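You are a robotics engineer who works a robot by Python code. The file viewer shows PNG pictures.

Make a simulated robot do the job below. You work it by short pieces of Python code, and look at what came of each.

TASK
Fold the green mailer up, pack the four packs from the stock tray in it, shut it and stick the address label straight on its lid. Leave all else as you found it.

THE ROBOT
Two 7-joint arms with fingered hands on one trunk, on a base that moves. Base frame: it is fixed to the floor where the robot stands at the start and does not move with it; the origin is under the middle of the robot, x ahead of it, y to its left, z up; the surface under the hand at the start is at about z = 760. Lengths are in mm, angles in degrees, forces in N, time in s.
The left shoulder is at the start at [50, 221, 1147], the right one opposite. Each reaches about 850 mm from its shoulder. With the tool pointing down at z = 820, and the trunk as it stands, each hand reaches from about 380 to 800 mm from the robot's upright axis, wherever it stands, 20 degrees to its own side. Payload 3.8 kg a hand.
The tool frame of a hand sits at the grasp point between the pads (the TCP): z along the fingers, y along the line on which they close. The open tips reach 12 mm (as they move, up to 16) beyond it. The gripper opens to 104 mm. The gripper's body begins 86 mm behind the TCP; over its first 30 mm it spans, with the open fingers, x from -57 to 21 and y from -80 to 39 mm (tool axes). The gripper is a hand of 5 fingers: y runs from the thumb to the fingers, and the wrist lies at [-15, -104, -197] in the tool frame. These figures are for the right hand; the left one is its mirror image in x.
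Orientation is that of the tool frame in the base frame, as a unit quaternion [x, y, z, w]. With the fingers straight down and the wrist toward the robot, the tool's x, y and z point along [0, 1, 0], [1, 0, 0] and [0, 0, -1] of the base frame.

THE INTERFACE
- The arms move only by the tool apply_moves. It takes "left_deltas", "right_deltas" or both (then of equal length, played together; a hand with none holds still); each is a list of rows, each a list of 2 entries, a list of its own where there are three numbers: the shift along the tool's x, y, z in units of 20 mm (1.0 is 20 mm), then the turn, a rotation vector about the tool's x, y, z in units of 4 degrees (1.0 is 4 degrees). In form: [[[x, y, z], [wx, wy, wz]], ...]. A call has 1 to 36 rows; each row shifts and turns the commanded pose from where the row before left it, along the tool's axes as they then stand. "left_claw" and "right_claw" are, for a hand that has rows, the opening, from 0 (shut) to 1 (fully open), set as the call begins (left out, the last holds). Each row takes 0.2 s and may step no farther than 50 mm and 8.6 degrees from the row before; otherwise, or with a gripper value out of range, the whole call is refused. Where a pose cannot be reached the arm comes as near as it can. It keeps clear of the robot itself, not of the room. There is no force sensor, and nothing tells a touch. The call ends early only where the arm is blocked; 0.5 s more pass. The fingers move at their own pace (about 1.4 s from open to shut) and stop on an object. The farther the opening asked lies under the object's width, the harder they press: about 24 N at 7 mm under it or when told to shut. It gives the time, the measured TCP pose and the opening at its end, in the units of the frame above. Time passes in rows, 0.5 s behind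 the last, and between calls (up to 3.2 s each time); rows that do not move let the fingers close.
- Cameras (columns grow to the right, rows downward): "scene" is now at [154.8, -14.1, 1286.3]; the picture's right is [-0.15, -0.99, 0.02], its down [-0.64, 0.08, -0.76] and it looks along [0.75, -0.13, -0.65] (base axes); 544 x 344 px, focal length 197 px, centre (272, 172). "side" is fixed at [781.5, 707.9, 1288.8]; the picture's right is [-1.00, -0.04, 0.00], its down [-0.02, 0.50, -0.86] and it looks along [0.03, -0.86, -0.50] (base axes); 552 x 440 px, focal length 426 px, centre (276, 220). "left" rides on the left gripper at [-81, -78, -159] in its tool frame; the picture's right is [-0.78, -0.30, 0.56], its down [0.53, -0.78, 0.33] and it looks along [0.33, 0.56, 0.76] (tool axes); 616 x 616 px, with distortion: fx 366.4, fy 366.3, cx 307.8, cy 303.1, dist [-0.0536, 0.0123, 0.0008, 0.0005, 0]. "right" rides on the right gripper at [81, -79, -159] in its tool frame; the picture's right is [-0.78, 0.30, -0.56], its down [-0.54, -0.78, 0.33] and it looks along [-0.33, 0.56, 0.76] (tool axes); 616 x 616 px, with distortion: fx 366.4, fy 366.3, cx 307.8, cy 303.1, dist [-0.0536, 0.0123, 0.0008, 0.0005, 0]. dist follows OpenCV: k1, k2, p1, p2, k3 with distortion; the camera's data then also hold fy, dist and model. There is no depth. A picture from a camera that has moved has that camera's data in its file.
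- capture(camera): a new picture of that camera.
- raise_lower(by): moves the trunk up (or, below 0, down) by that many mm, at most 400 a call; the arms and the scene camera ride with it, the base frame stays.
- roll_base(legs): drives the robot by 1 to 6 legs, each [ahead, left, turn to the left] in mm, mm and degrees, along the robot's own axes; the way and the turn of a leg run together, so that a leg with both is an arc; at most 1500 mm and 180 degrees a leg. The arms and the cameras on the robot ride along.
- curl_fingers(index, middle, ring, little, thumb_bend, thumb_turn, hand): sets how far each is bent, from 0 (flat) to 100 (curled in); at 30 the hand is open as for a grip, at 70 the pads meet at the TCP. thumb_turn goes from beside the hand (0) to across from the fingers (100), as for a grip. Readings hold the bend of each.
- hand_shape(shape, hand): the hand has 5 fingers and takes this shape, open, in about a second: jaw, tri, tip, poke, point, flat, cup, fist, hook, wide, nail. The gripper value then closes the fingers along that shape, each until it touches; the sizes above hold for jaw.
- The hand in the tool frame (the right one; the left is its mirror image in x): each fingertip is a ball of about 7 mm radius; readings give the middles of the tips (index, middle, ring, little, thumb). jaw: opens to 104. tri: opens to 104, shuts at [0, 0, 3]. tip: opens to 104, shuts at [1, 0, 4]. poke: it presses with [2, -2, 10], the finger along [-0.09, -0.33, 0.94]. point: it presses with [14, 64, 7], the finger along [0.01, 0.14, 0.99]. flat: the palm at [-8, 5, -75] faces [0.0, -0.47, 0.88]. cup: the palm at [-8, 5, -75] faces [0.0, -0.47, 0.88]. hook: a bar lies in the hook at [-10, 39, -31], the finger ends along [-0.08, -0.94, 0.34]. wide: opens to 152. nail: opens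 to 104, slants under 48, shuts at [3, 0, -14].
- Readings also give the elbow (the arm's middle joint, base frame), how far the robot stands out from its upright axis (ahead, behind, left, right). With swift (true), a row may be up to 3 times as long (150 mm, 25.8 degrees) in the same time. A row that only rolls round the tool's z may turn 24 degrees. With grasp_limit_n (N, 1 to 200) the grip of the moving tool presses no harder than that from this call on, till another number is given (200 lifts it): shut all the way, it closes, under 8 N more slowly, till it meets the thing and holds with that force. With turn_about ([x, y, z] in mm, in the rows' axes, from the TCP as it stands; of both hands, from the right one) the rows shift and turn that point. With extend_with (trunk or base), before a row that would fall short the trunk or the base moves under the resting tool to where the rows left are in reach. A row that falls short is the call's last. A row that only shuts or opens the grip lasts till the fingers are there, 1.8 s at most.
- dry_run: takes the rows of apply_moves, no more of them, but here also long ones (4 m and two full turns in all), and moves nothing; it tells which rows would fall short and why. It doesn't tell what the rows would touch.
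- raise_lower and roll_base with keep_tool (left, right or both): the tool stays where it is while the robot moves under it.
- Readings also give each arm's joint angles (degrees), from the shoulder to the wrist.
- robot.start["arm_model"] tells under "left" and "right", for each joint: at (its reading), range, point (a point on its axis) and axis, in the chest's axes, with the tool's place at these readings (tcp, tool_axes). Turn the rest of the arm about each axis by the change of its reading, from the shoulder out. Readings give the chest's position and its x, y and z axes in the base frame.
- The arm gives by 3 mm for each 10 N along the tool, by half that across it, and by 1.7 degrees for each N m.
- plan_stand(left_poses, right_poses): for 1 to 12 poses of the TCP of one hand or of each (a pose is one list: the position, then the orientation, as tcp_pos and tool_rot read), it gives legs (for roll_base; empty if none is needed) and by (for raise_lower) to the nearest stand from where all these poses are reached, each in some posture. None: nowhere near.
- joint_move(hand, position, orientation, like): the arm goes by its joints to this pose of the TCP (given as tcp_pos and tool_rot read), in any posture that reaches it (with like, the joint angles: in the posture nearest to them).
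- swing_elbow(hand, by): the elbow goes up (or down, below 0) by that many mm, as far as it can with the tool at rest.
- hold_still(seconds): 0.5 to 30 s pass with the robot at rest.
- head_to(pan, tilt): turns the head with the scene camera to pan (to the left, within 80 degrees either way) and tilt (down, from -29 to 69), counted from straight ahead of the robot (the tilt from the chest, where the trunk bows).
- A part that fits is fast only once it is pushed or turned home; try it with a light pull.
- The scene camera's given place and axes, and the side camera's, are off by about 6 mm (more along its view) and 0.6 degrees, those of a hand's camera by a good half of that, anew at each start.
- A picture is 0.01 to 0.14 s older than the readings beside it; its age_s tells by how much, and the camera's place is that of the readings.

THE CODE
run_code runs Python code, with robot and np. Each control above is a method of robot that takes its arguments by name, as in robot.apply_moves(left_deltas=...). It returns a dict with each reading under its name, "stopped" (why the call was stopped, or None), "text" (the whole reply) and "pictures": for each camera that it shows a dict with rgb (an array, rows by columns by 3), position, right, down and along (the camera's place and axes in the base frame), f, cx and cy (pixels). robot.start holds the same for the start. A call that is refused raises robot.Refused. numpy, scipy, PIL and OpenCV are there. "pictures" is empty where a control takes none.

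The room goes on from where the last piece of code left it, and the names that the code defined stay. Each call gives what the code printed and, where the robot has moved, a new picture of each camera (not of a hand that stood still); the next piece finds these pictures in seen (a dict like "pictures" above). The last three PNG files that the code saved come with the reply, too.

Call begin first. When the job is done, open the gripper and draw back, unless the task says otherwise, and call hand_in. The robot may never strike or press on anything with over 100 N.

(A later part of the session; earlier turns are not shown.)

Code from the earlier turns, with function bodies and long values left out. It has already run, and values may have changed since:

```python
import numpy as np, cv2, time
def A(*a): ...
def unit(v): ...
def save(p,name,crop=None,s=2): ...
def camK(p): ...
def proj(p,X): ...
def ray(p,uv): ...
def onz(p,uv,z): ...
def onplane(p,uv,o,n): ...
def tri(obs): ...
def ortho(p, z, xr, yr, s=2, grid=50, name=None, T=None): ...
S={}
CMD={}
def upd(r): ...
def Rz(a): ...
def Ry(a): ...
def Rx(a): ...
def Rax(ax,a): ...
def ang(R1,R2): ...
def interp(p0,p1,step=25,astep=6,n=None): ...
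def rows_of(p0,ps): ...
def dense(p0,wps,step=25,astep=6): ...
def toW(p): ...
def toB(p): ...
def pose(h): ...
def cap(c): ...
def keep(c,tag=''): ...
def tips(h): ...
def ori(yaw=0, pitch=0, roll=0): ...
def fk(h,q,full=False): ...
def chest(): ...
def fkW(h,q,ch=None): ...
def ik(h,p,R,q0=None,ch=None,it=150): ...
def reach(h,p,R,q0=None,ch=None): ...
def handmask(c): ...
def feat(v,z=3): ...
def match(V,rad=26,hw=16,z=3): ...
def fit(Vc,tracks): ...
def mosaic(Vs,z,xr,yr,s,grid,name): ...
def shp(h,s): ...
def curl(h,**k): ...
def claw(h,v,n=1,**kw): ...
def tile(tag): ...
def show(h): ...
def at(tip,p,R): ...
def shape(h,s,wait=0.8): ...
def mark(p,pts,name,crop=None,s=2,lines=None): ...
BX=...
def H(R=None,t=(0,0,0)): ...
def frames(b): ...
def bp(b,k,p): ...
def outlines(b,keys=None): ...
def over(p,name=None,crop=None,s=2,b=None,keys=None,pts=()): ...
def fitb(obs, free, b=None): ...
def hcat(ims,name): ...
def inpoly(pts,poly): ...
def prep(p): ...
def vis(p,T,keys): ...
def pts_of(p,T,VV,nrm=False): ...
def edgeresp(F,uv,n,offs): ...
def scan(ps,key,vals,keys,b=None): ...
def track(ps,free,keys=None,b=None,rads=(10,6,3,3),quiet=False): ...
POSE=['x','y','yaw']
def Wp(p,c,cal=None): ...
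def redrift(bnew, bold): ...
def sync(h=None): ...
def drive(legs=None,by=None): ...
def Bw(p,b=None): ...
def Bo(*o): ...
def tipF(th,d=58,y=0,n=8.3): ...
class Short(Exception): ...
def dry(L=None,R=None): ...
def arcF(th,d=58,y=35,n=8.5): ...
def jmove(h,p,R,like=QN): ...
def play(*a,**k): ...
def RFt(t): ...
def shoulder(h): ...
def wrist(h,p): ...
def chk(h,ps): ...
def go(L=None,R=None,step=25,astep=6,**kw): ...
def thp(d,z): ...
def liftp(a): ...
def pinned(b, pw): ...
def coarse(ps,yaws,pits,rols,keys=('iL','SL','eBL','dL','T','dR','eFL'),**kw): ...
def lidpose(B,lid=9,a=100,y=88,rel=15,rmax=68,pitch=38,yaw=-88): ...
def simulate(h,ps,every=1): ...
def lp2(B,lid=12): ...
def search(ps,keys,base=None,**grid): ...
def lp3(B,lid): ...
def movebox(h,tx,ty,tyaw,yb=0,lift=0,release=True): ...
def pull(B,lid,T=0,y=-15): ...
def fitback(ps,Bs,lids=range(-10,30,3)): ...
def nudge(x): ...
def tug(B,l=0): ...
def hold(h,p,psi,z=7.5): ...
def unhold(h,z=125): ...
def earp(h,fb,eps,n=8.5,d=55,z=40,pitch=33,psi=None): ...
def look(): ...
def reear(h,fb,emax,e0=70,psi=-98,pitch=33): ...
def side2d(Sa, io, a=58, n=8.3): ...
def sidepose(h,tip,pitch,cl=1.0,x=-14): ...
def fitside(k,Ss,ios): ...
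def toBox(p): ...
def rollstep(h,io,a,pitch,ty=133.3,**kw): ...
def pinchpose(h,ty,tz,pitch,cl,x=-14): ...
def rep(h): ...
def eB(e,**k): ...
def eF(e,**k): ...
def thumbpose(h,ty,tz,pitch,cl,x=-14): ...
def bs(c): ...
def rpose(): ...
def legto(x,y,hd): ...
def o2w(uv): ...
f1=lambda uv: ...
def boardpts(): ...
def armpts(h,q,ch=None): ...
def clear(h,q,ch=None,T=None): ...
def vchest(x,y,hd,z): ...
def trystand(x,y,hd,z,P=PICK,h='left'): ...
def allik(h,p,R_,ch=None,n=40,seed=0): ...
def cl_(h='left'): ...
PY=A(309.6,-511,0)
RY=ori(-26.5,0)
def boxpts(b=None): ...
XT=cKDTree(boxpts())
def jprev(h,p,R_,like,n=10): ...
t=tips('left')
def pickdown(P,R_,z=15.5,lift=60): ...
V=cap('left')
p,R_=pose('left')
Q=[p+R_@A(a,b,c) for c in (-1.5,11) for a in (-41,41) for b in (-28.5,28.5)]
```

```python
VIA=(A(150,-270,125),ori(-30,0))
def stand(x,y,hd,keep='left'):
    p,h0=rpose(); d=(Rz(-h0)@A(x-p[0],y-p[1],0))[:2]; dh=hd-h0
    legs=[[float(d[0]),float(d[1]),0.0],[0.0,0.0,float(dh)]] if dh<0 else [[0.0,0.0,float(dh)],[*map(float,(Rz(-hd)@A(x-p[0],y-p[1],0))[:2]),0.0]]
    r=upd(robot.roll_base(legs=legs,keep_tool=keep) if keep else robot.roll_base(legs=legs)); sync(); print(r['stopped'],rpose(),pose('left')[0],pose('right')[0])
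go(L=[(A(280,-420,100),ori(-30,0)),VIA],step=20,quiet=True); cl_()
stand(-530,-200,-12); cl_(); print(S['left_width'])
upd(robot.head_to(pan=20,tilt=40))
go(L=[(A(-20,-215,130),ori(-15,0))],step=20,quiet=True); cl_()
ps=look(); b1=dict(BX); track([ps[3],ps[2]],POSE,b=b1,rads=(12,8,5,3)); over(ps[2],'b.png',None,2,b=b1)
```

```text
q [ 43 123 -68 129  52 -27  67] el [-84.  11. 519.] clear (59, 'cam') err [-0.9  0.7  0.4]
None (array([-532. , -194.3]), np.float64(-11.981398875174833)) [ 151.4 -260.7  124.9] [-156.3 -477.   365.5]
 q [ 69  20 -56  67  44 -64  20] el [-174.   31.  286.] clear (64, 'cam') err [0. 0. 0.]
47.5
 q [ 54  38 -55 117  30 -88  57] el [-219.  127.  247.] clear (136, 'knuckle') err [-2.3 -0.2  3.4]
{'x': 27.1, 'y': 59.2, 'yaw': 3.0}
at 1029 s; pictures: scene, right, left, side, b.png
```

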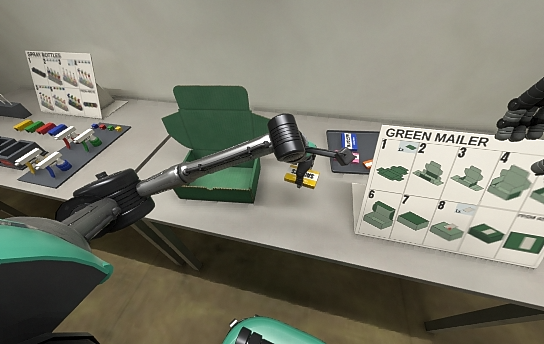

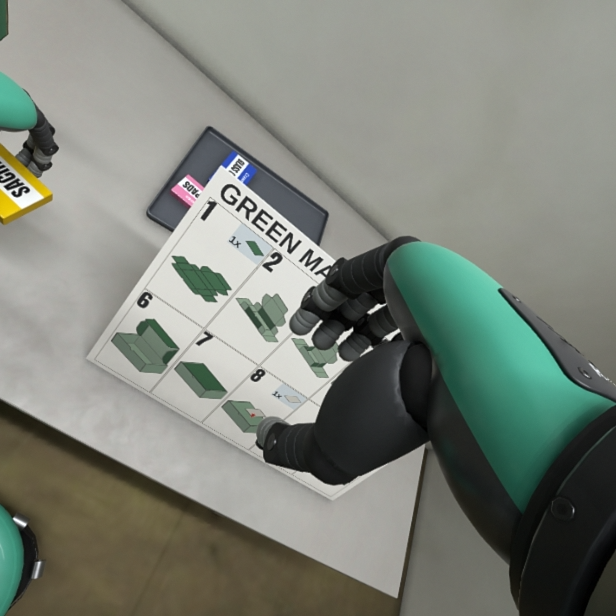

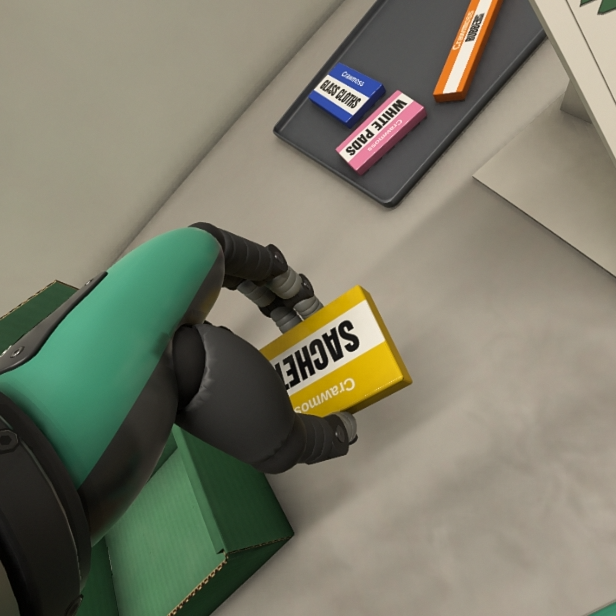

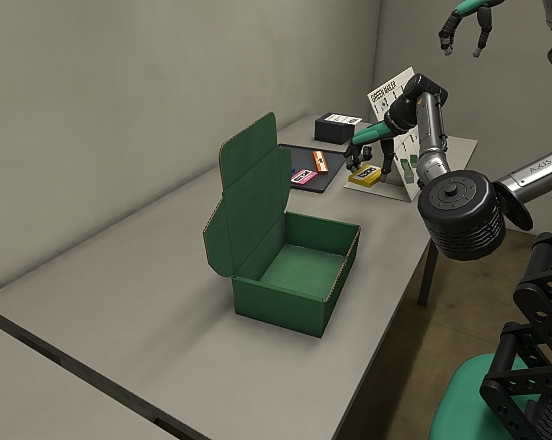

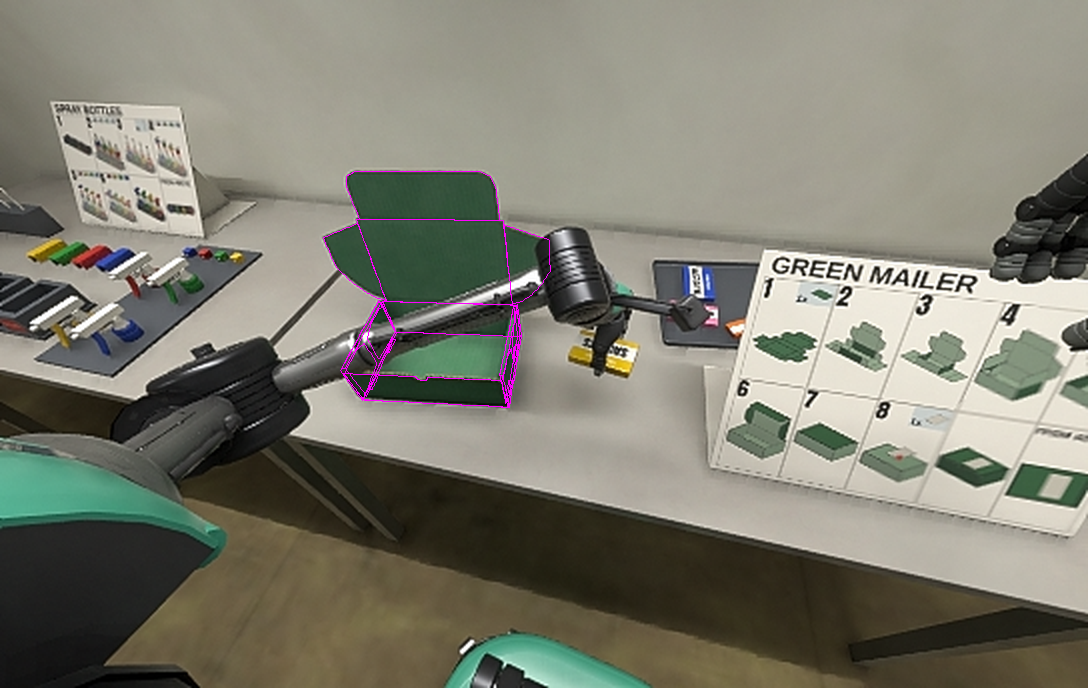

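```python
redrift(b1,BX); sync()
def place(x,y,z,clo,psi=0):
    R_=Bo(psi)
    go(L=[(Bw((x-12,-150,122)),R_),(Bw((x-6,y,118)),R_)],step=20,quiet=True); cl_(); e0=pose('left')[0]-CMD['left'][0]
    go(L=[(Bw((x-2,y,50))-e0,R_)],step=15,quiet=True); e0=pose('left')[0]-CMD['left'][0]
    go(L=[(Bw((x,y,z+6))-e0,R_),(Bw((x,y,z))-e0,R_)],step=6,quiet=True); print('at',toBox(pose('left')[0]),S['left_width'])
    claw('left',clo,2)
    go(L=[(Bw((x-2,y,z+25)),R_)],step=8,quiet=True); go(L=[(Bw((x-12,y,120)),R_)],step=20,quiet=True)
place(12,47,14.5,0.62)
ps=look(); track(ps,POSE,rads=(5,3)); over(ps[3],'a.png',None,1.5,keys=['base'])
```

```text
drift [-4.9  4.9  0. ] 1.161018161228976
 q [ 32  87 -38 113  53 -53  53] el [-338.  289.  381.] clear (373, 'cam') err [ 3.7 -0.2 -1.8]
at [10.1 47.3 14.3] 48.0
{'x': 33.6, 'y': 54.4, 'yaw': 1.7}
at 1040 s; pictures: scene, left, side, a.png
```

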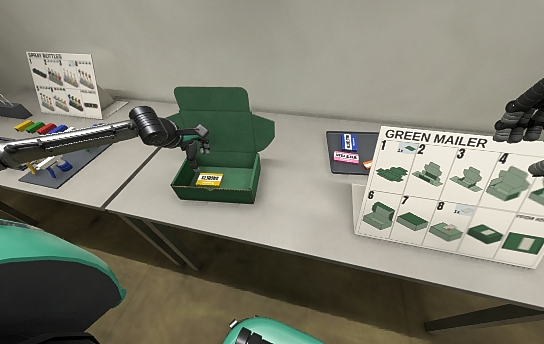

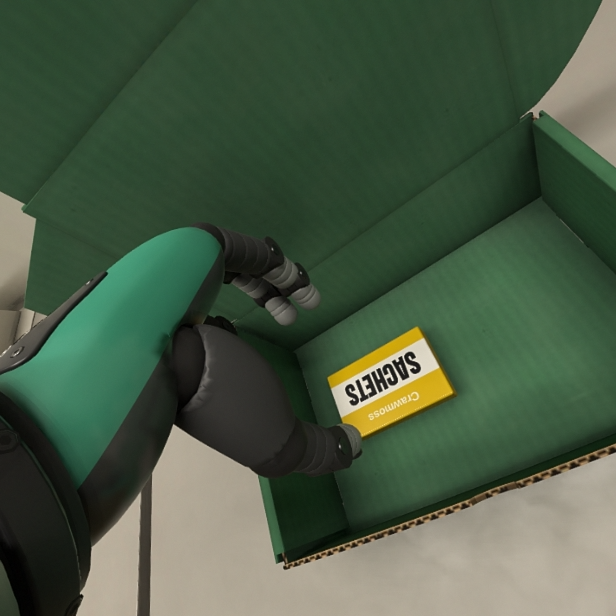

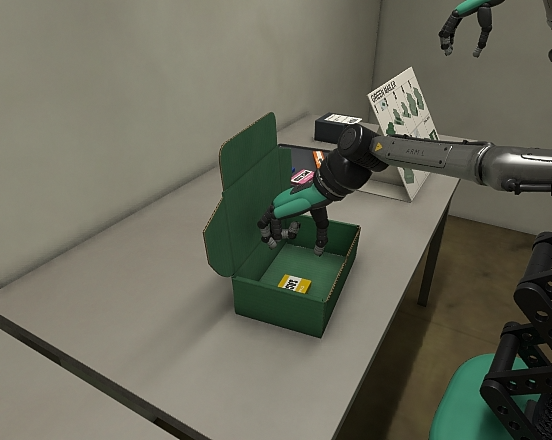

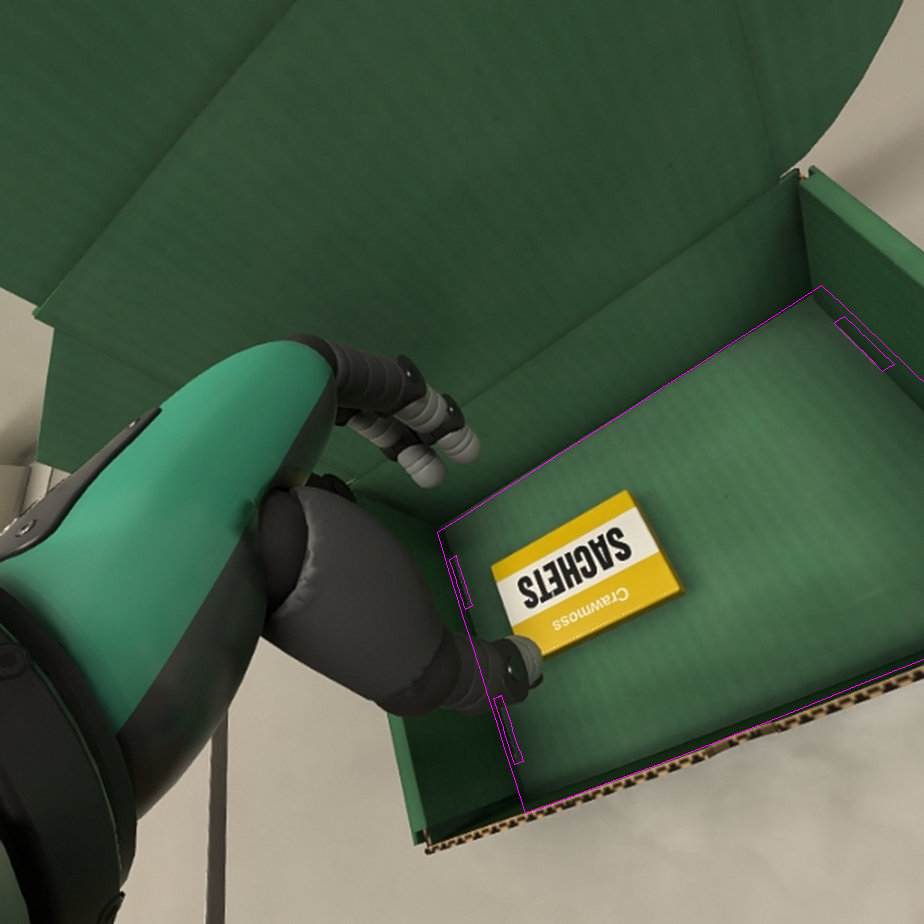

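```python
def totray():
    go(L=[(Bw((-10,-150,122)),Bo(0)),(A(-10,-230,125),ori(-20,0)),(A(160,-280,115),ori(-32,0))],step=25,quiet=True); cl_()
    stand(-450,-300,-52); cl_()
    go(L=[(A(215,-315,100),ori(-40,0))],step=20,quiet=True); cl_()
    V=cap('left'); ortho(V,15,(130,400),(-640,-310),s=3,grid=50,name='a.png'); return V
V5=totray()
```

```text
q [ 70  17 -55  61  44 -62  16] el [-166.   12.  284.] clear (51, 'cam') err [-0.8  3.9 -4. ]
None (array([-444.4, -304.8]), np.float64(-53.64241703640383)) [ 160.9 -292.9  112. ] [-351.5 -758.5  366.1]
 q [ 35 121 -64 126  48 -23  71] el [-57. -13. 521.] clear (39, 'cam') err [0. 0. 0.]
 q [ 18 115 -49 111  68 -16  48] el [-22. -43. 507.] clear (49, 'cam') err [-0.8 -1.  -0.4]
at 1056 s; pictures: scene, right, left, side, a.png
```

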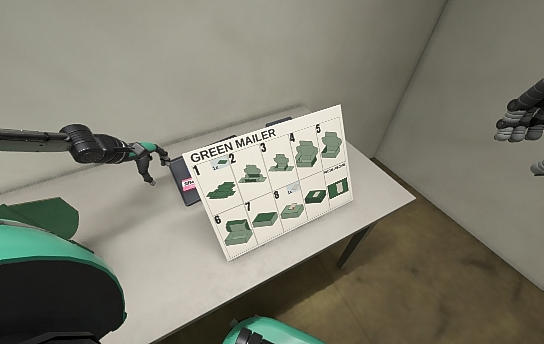

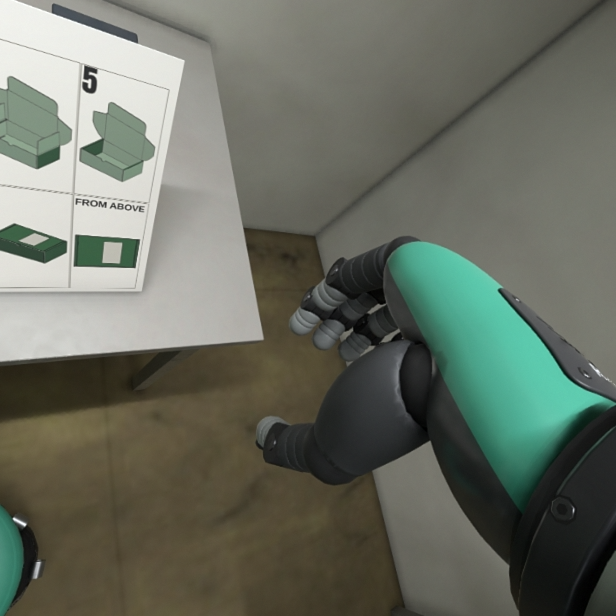

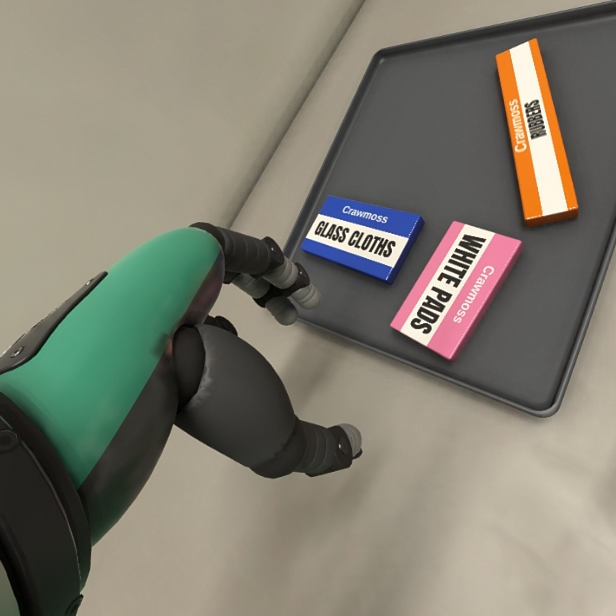

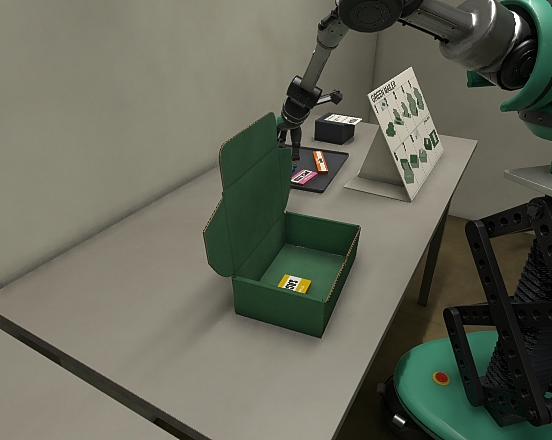

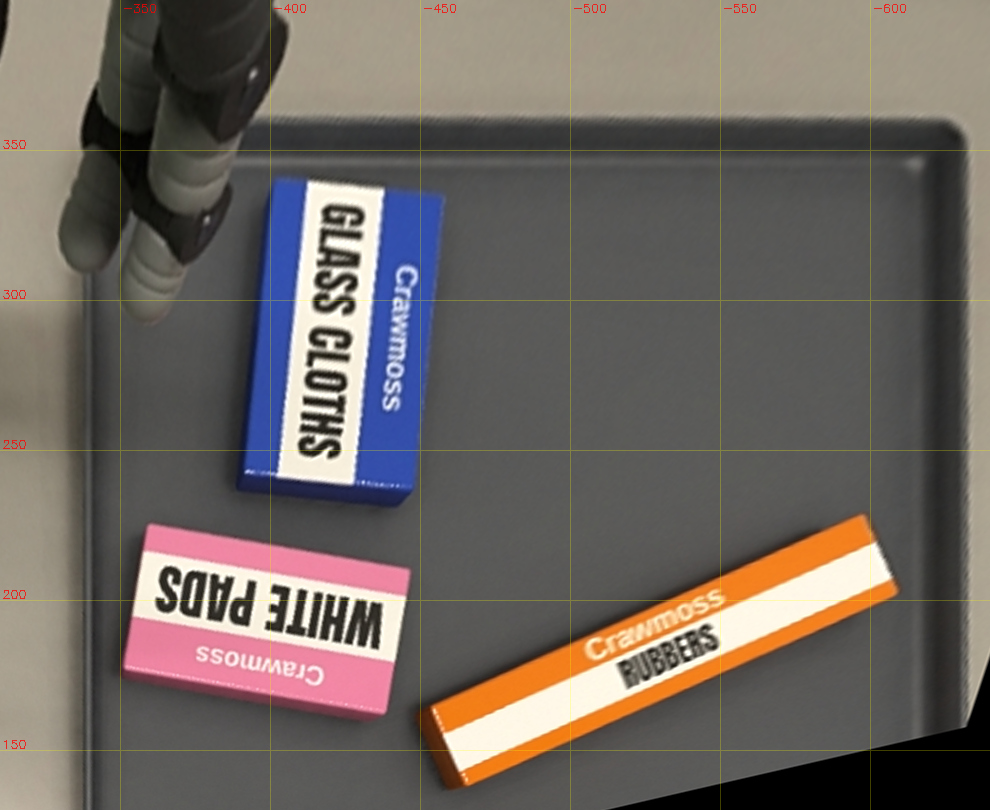

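```python
def hover(P,R_,via,clo):
    go(L=via,lc=clo,step=20,quiet=True); cl_()
    go(L=[(P+A(0,0,50),R_)],step=15,quiet=True); cl_()
    V=cap('left'); t=tips('left')
    mark(V,[A(x[0],x[1],15) for x in t[[0,1,4]]],'a.png',(150,150,550,560),2.5)
PB=A(288.8,-424.7,0); RB=ori(-96,0)
hover(PB,RB,[(A(260,-380,90),ori(-70,0))],0.64)
```

```text
q [ 24  88 -34  85 110 -39 -33] el [ 12. -58. 386.] clear (93, 'cam') err [ 0.6 -0.7 -0.4]
 q [ 48  59 -33  50 100 -69 -71] el [  26. -163.  294.] clear (137, 'elbow') err [-0.6 -0.1  0.4]
at 1059 s; pictures: scene, left, side, a.png
```

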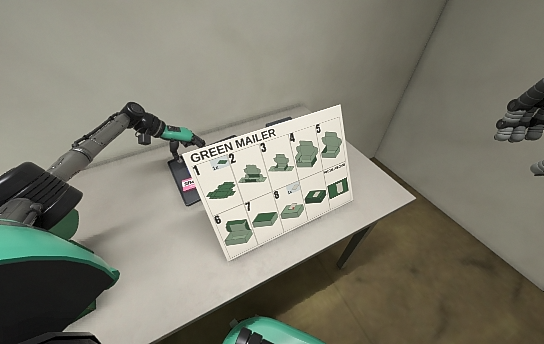

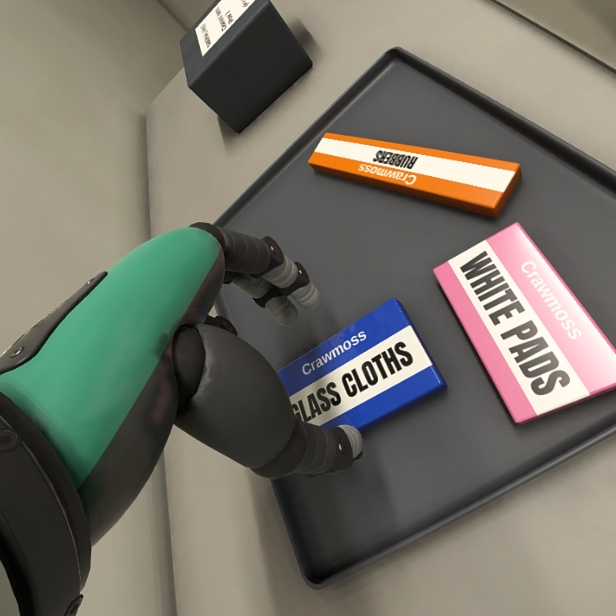

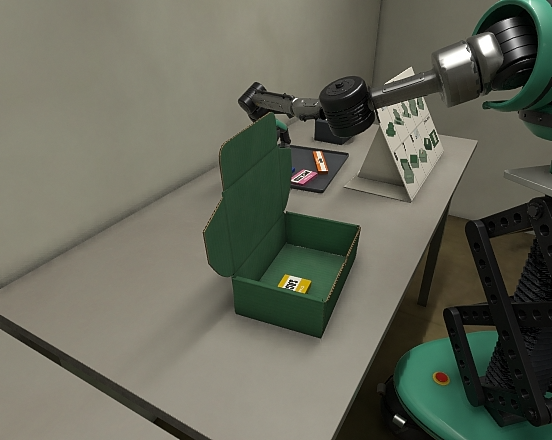

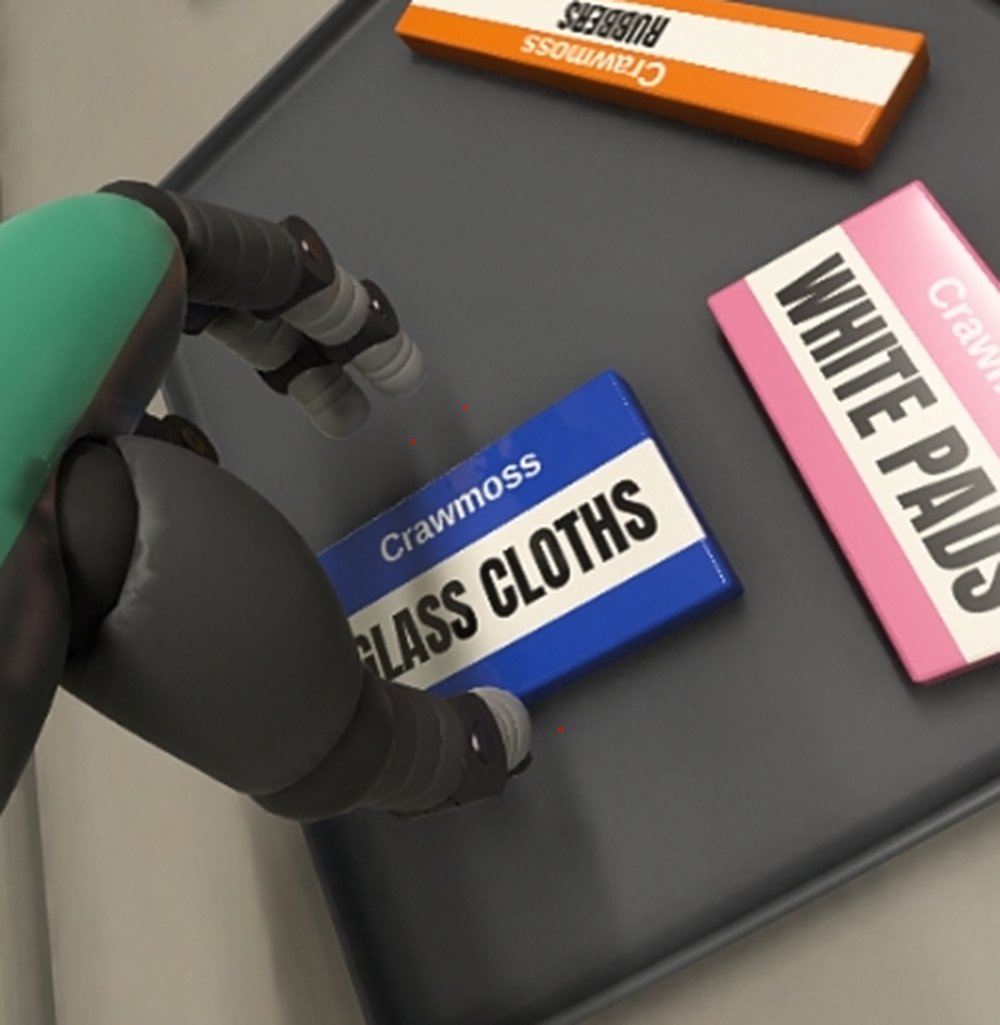

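```python
pickdown(PB,RB,z=15)
claw('left',0,1); print(S['left_width'])
```

```text
q [ 48  55 -33  43  99 -68 -76] el [  22. -181.  284.] clear (118, 'elbow') err [ 0.  -0.8  1.1]
tips z [12.1 12.2 12.8]
w 52.5 [12.1 10.9 12.6]
w 51.2
51.2
at 1065 s; pictures: scene, left, side
```

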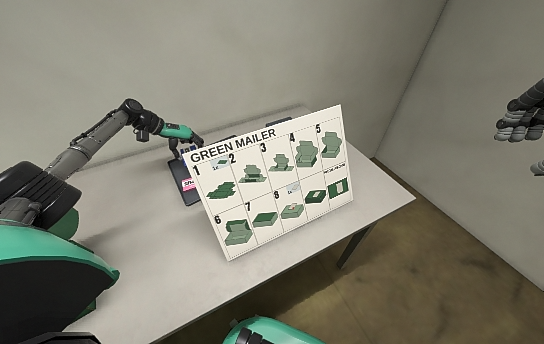

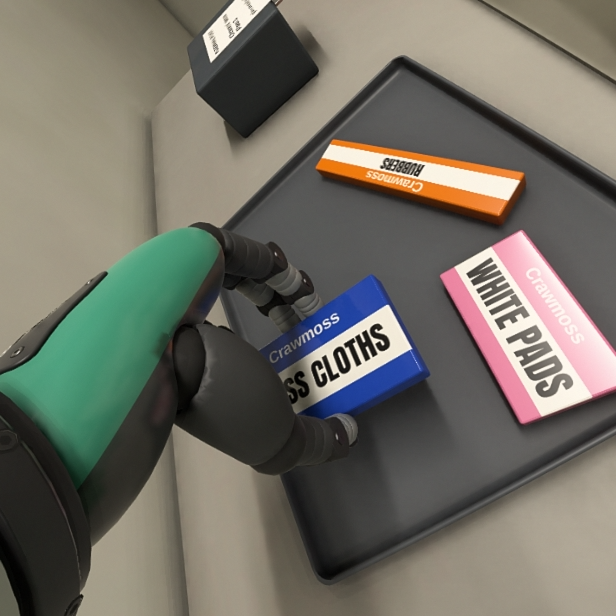

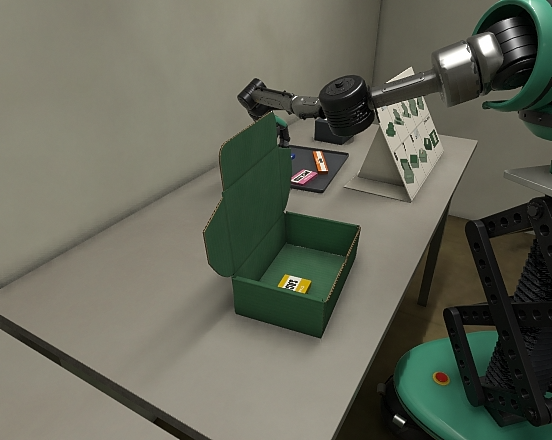

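```python
def tobox(via):
    go(L=via+[VIA],step=20,astep=5,quiet=True); cl_()
    stand(-530,-200,-12); cl_(); print(S['left_width'])
    go(L=[(A(-20,-215,130),ori(-15,0))],step=20,quiet=True); cl_()
    ps=look(); b1=dict(BX); track([ps[3],ps[2]],POSE,b=b1,rads=(12,8,5,3)); over(ps[2],'b.png',None,2,b=b1); return b1
b1=tobox([(A(260,-380,95),ori(-65,0)),(A(220,-330,110),ori(-40,0))])
```

```text
q [ 36 127 -67 130  46 -22  76] el [-80.  -6. 541.] clear (59, 'cam') err [-0.8  0.9 -3.1]
None (array([-534. , -201.4]), np.float64(-10.242417036403808)) [ 149.6 -260.4  122.8] [-152.7 -463.8  365. ]
 q [ 67  14 -49  62  39 -66  16] el [-190.   13.  275.] clear (64, 'cam') err [0. 0. 0.]
50.5
 q [ 48  32 -49 114  25 -89  49] el [-246.  113.  215.] clear (137, 'knuckle') err [-0.3 -0.5 -2.3]
{'x': 34.4, 'y': 53.8, 'yaw': 1.8}
at 1081 s; pictures: scene, right, left, side, b.png
```

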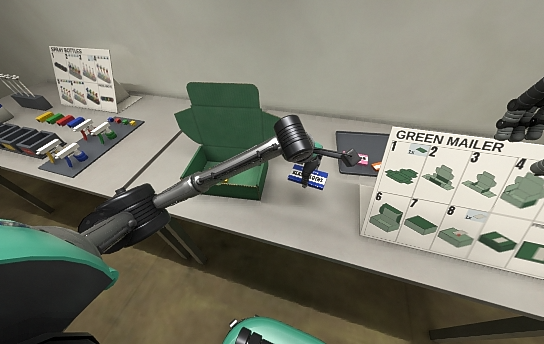

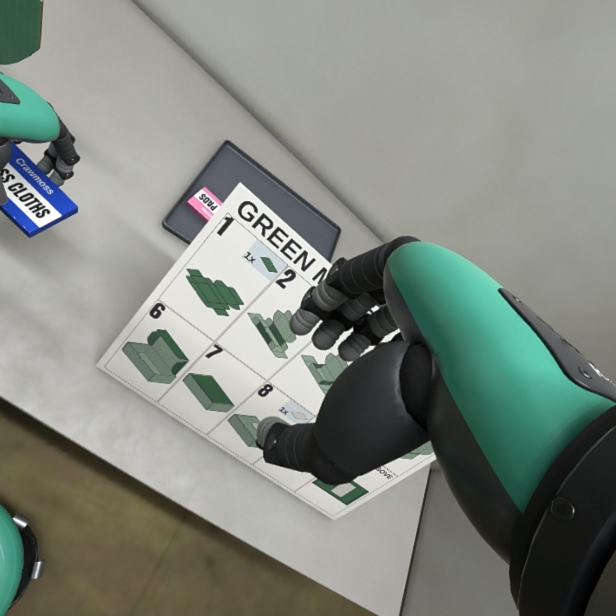

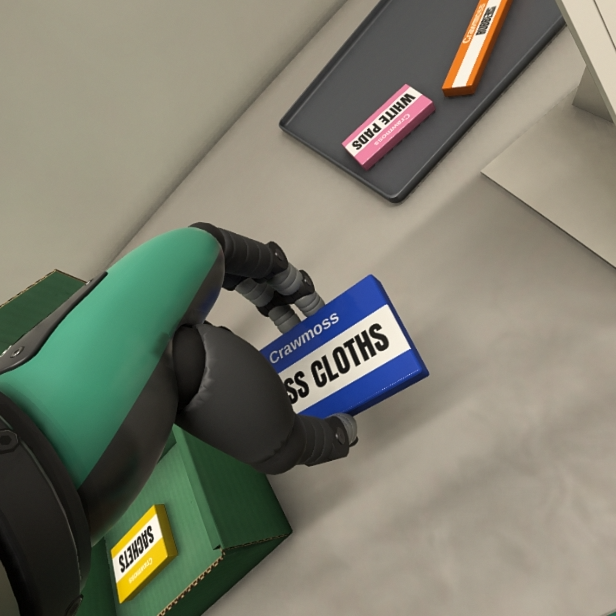

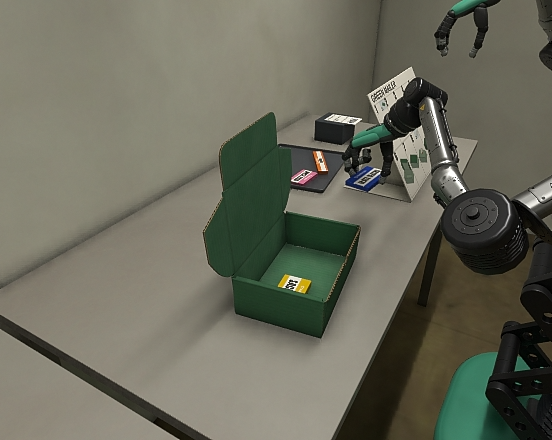

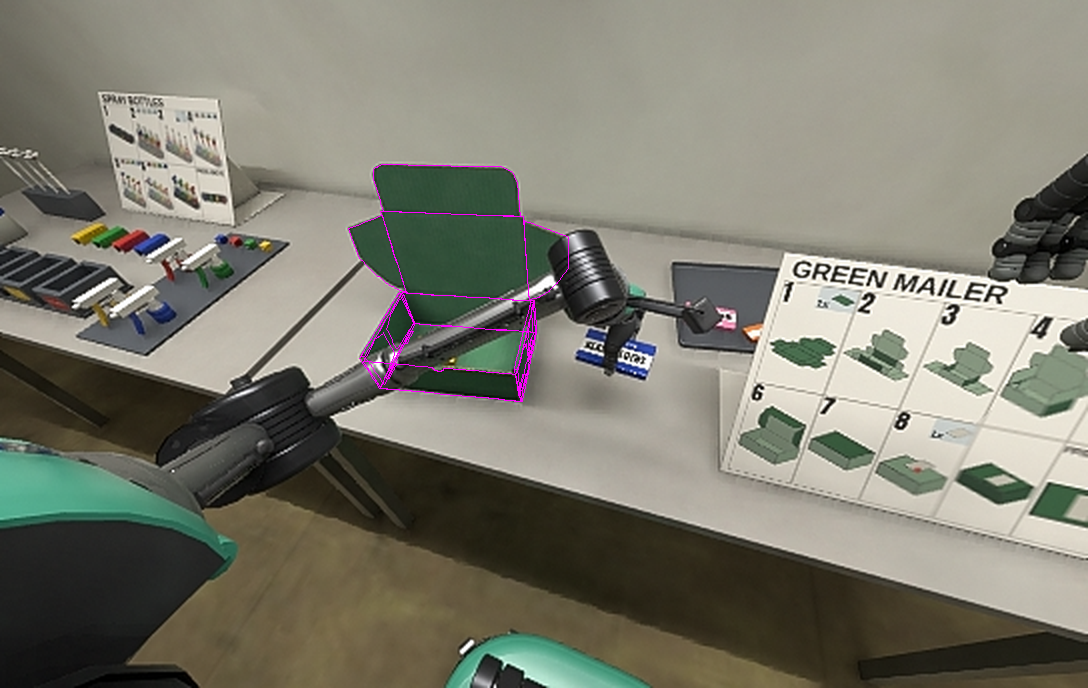

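```python
redrift(b1,BX); sync()
place(13,-46,14.5,0.62)
ps=look(); track(ps,POSE,rads=(5,3)); over(ps[3],'c.png',None,1.5,keys=['base'])
V5=totray()
```

```text
drift [ 0.8 -0.7  0. ] 0.10324482767167287
 q [ 35  58 -30 112  38 -76  47] el [-313.  231.  267.] clear (287, 'cam') err [-2.1  1.4  4.1]
at [ 12.9 -47.2  15.4] 50.2
{'x': 33.3, 'y': 54.2, 'yaw': 1.5}
 q [ 70   8 -49  52  41 -62  10] el [-183.  -13.  286.] clear (49, 'cam') err [-3.1  2.   0.8]
None (array([-451.6, -298.1]), np.float64(-52.14566186407548)) [ 156.2 -278.9  116. ] [-342.6 -750.7  365.9]
 q [ 27 123 -58 126  47 -22  76] el [-60. -13. 538.] clear (48, 'cam') err [0. 0. 0.]
 q [  4 117 -37 109  67 -13  53] el [-18. -55. 516.] clear (49, 'cam') err [ 0.9 -0.7 -2.8]
at 1106 s; pictures: scene, right, left, side, c.png, a.png
```

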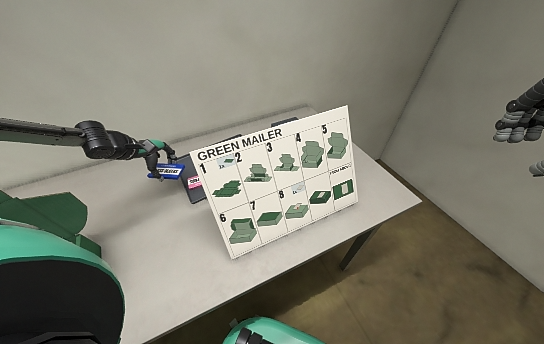

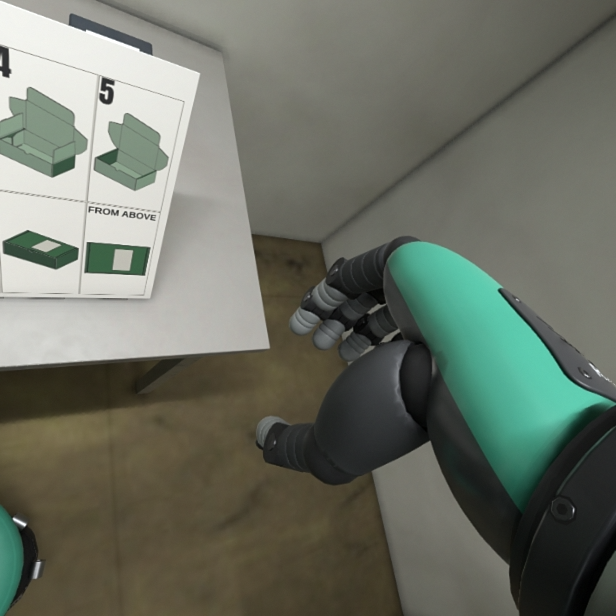

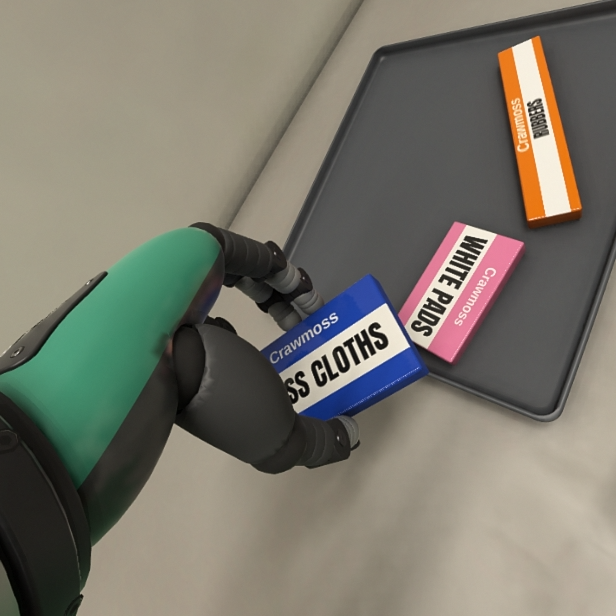

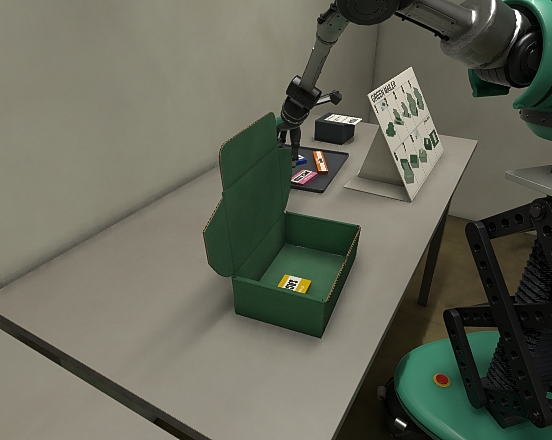

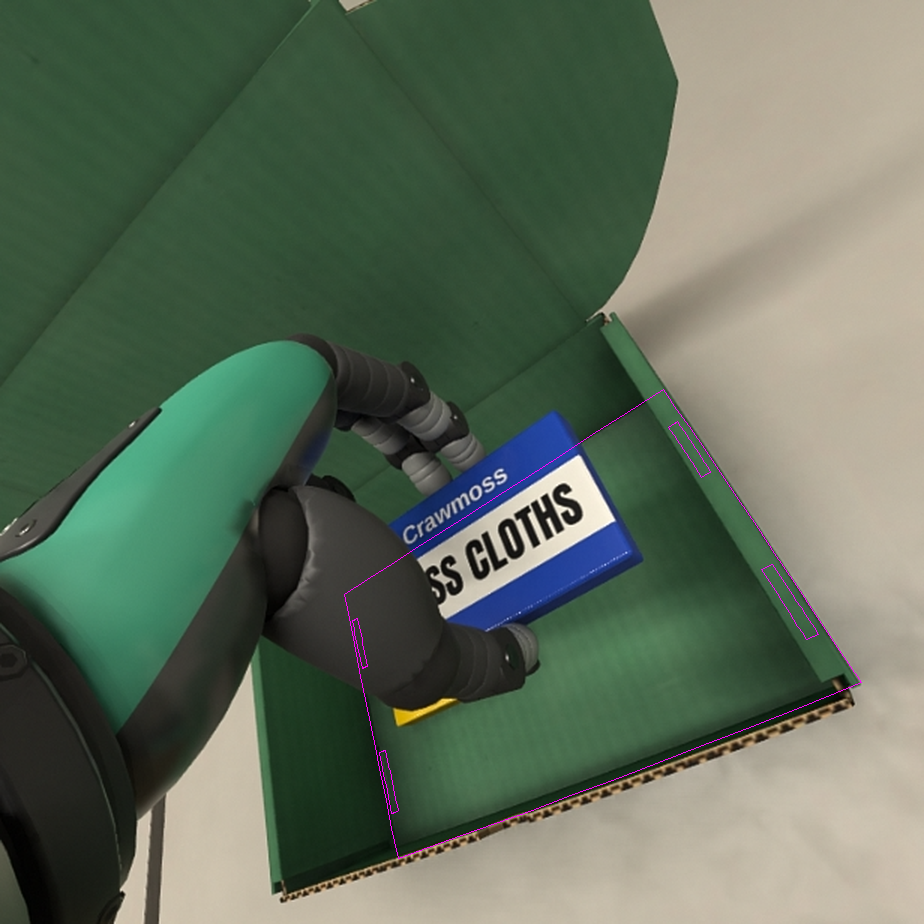

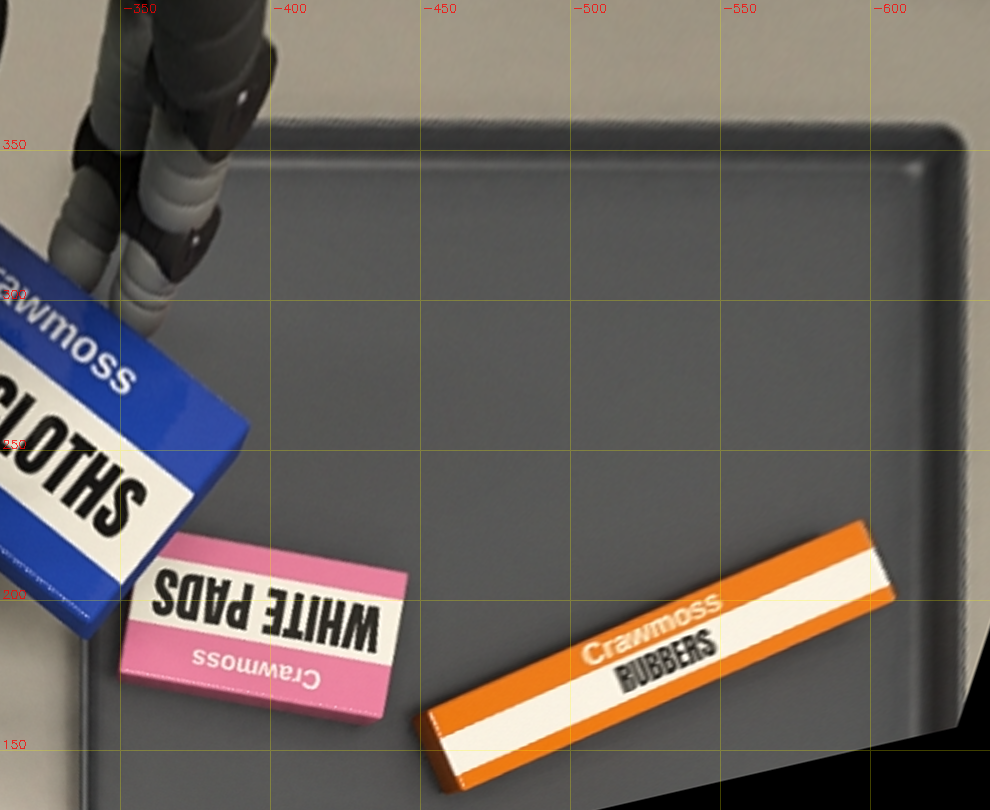

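```python
print(S['left_width'],S['left_fingertips'])
claw('left',0,2,grasp_limit_n=12); print(S['left_width'])
b1=tobox([])
```

```text
57.6 [[-9.6, 36.3, 3.9], [8.3, 35.2, 3.5], [24.8, -7.3, -57.4], [36.8, -8.6, -63.3], [-0.5, -36.6, 3.2]]
51.9
 q [ 31 125 -60 129  46 -23  78] el [-78.  -8. 546.] clear (58, 'cam') err [ 0.2 -0.9  1.2]
None (array([-524.1, -201.6]), np.float64(-11.545661864075486)) [ 151.8 -259.2  125.4] [-151.3 -476.7  365.6]
 q [ 64  16 -45  67  36 -69  16] el [-179.   12.  262.] clear (66, 'cam') err [0. 0. 0.]
51.7
 q [ 43  32 -45 117  22 -91  48] el [-242.  107.  206.] clear (137, 'knuckle') err [1.2 1.4 0.3]
{'x': 33.0, 'y': 57.5, 'yaw': 2.3}
at 1120 s; pictures: scene, right, left, side, b.png
```

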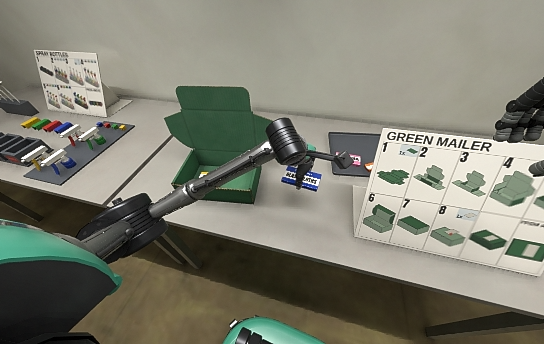

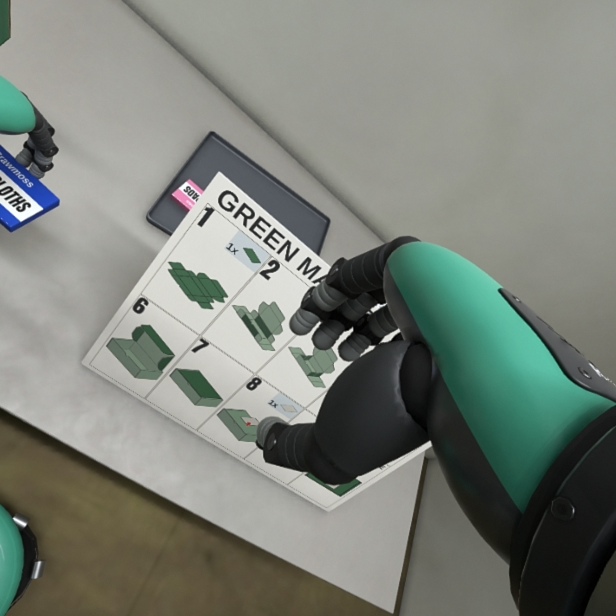

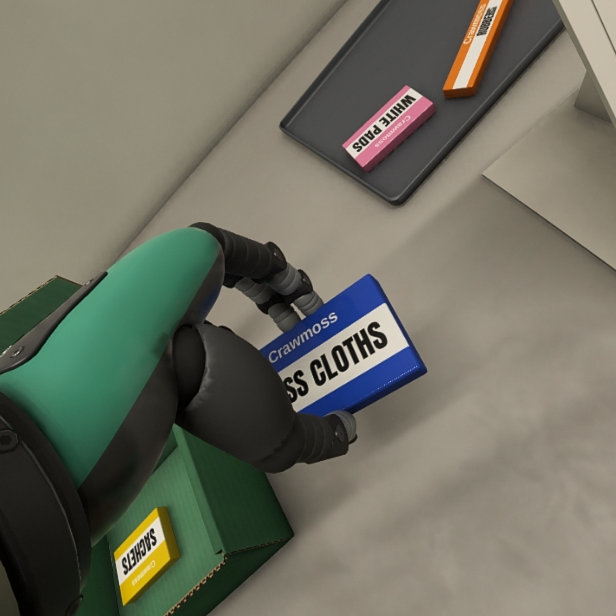

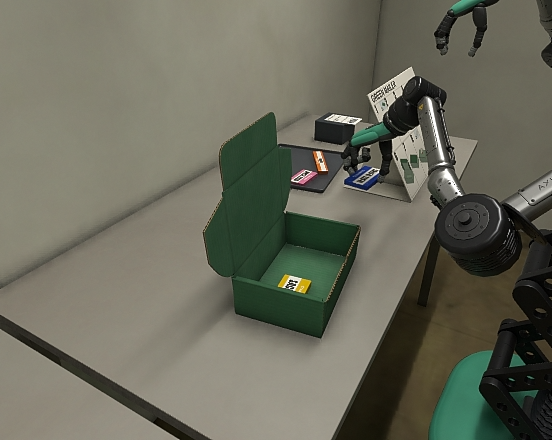

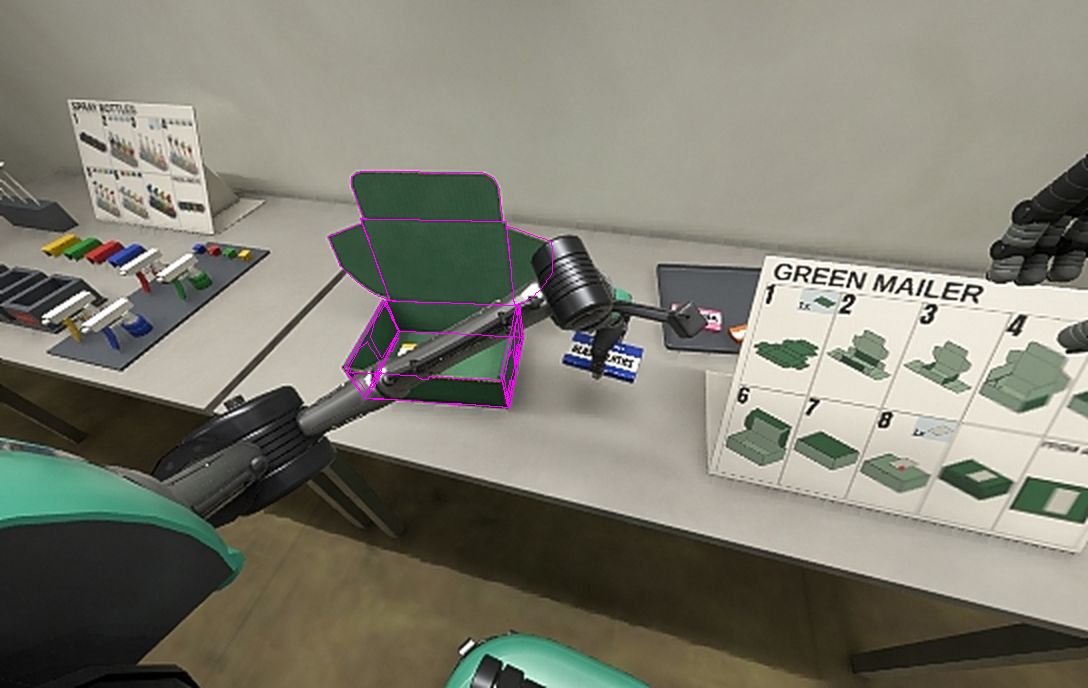

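```python
redrift(b1,BX); sync()
def place(x,y,z,clo,psi=0):
    R_=Bo(psi)
    go(L=[(Bw((x-12,-150,122)),R_),(Bw((x-6,y,118)),R_)],step=20,quiet=True); cl_(); e0=pose('left')[0]-CMD['left'][0]
    go(L=[(Bw((x-2,y,50))-e0,R_)],step=15,quiet=True); e0=pose('left')[0]-CMD['left'][0]
    go(L=[(Bw((x,y,z+6))-e0,R_),(Bw((x,y,z))-e0,R_)],step=6,quiet=True); print('at',toBox(pose('left')[0]),S['left_width'])
    claw('left',clo,4); print('opened',S['left_width'])
    go(L=[(Bw((x-2,y,z+25)),R_)],step=8,quiet=True); go(L=[(Bw((x-12,y,120)),R_)],step=20,quiet=True)
place(12,-46,14.5,0.74)
ps=look(); track(ps,POSE,rads=(5,3))
```

```text
drift [0.4 2.9 0. ] 0.771494732565515
 q [ 25  59 -21 115  37 -76  47] el [-310.  231.  257.] clear (284, 'cam') err [-1.6 -1.6 -0.3]
at [  8.7 -47.8  15.3] 51.7
opened 79.2
{'x': 33.2, 'y': 55.3, 'yaw': 1.4}
at 1131 s; pictures: scene, left, side
```

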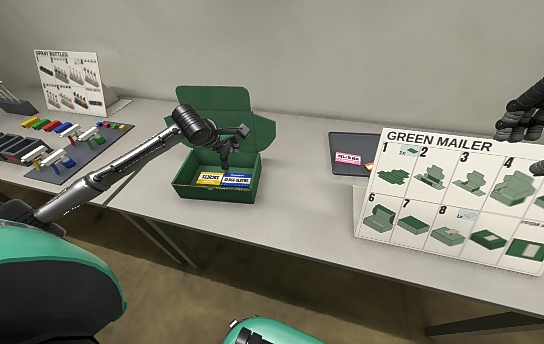

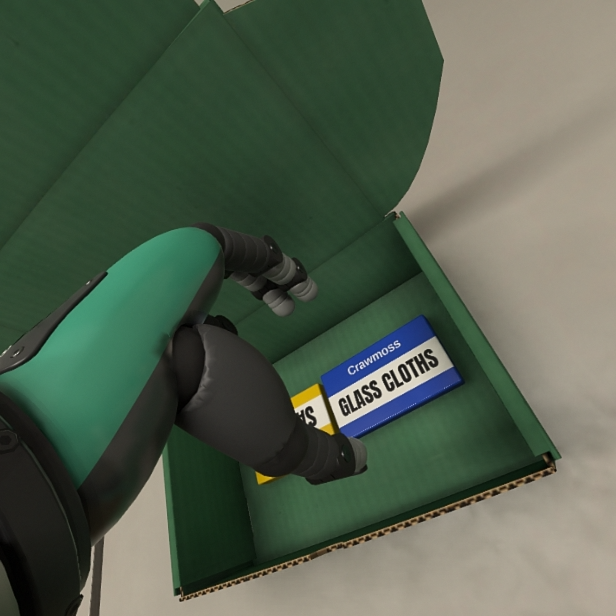

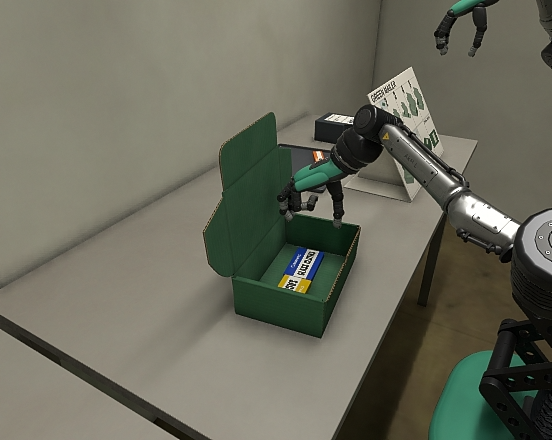

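```python
V5=totray()
def prev(h,ws):
    q=A(S[h+'_joint angles']); p0=CMD[h]
    for w in ws:
        for p in interp(p0,w,30,8): q,e=ik(h,p[0],p[1],q)
        p0=w; print(np.round(w[0]),'e %.0f'%e,np.round(q).astype(int),'el',np.round(fkW(h,q)[2][3]),clear(h,q),clear(h,q,T=XT))
for yw,rl in ((-10,0),(-10,-10),(-22,-8)):
    prev('left',[(A(194,-398,50),ori(yw,0,rl)),(A(194,-398,15),ori(yw,0,rl))])
```

```text
q [ 66  11 -45  58  37 -64  11] el [-177.  -10.  269.] clear (46, 'cam') err [-0.1 -4.  -1.8]
None (array([-451.1, -298.5]), np.float64(-33.517156596640994)) [ 159.  -279.9  112.3] [-208.7 -694.   366.7]
 q [ 18  72 -17 114  52 -60  35] el [-98.  62. 307.] clear (50, 'cam') err [0. 0. 0.]
 q [ 35  57 -25  96  54 -63  13] el [-72.   6. 267.] clear (51, 'cam') err [ 3.  -0.9  2.5]
[ 194. -398.   50.] e 0 [ 40  38 -35  92  18 -77  54] el [-76. -85. 212.] (4, 'wrist') (51, 'elbow')
[ 194. -398.   15.] e 0 [ 38  36 -36  88  16 -72  55] el [-83. -87. 203.] (20, 'wrist') (46, 'elbow')
[ 194. -398.   50.] e 0 [ 34  40 -30  94  24 -69  55] el [-86. -62. 208.] (27, 'wrist') (50, 'elbow')
[ 194. -398.   15.] e 0 [ 33  39 -31  91  22 -64  56] el [-93. -65. 200.] (41, 'wrist') (45, 'elbow')
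[ 194. -398.   50.] e 0 [ 36  42 -30  93  33 -64  41] el [-81. -55. 216.] (38, 'cam') (58, 'elbow')
[ 194. -398.   15.] e 0 [ 34  41 -32  89  31 -59  41] el [-88. -59. 207.] (55, 'cam') (51, 'elbow')
at 1143 s; pictures: scene, right, left, side, a.png
```

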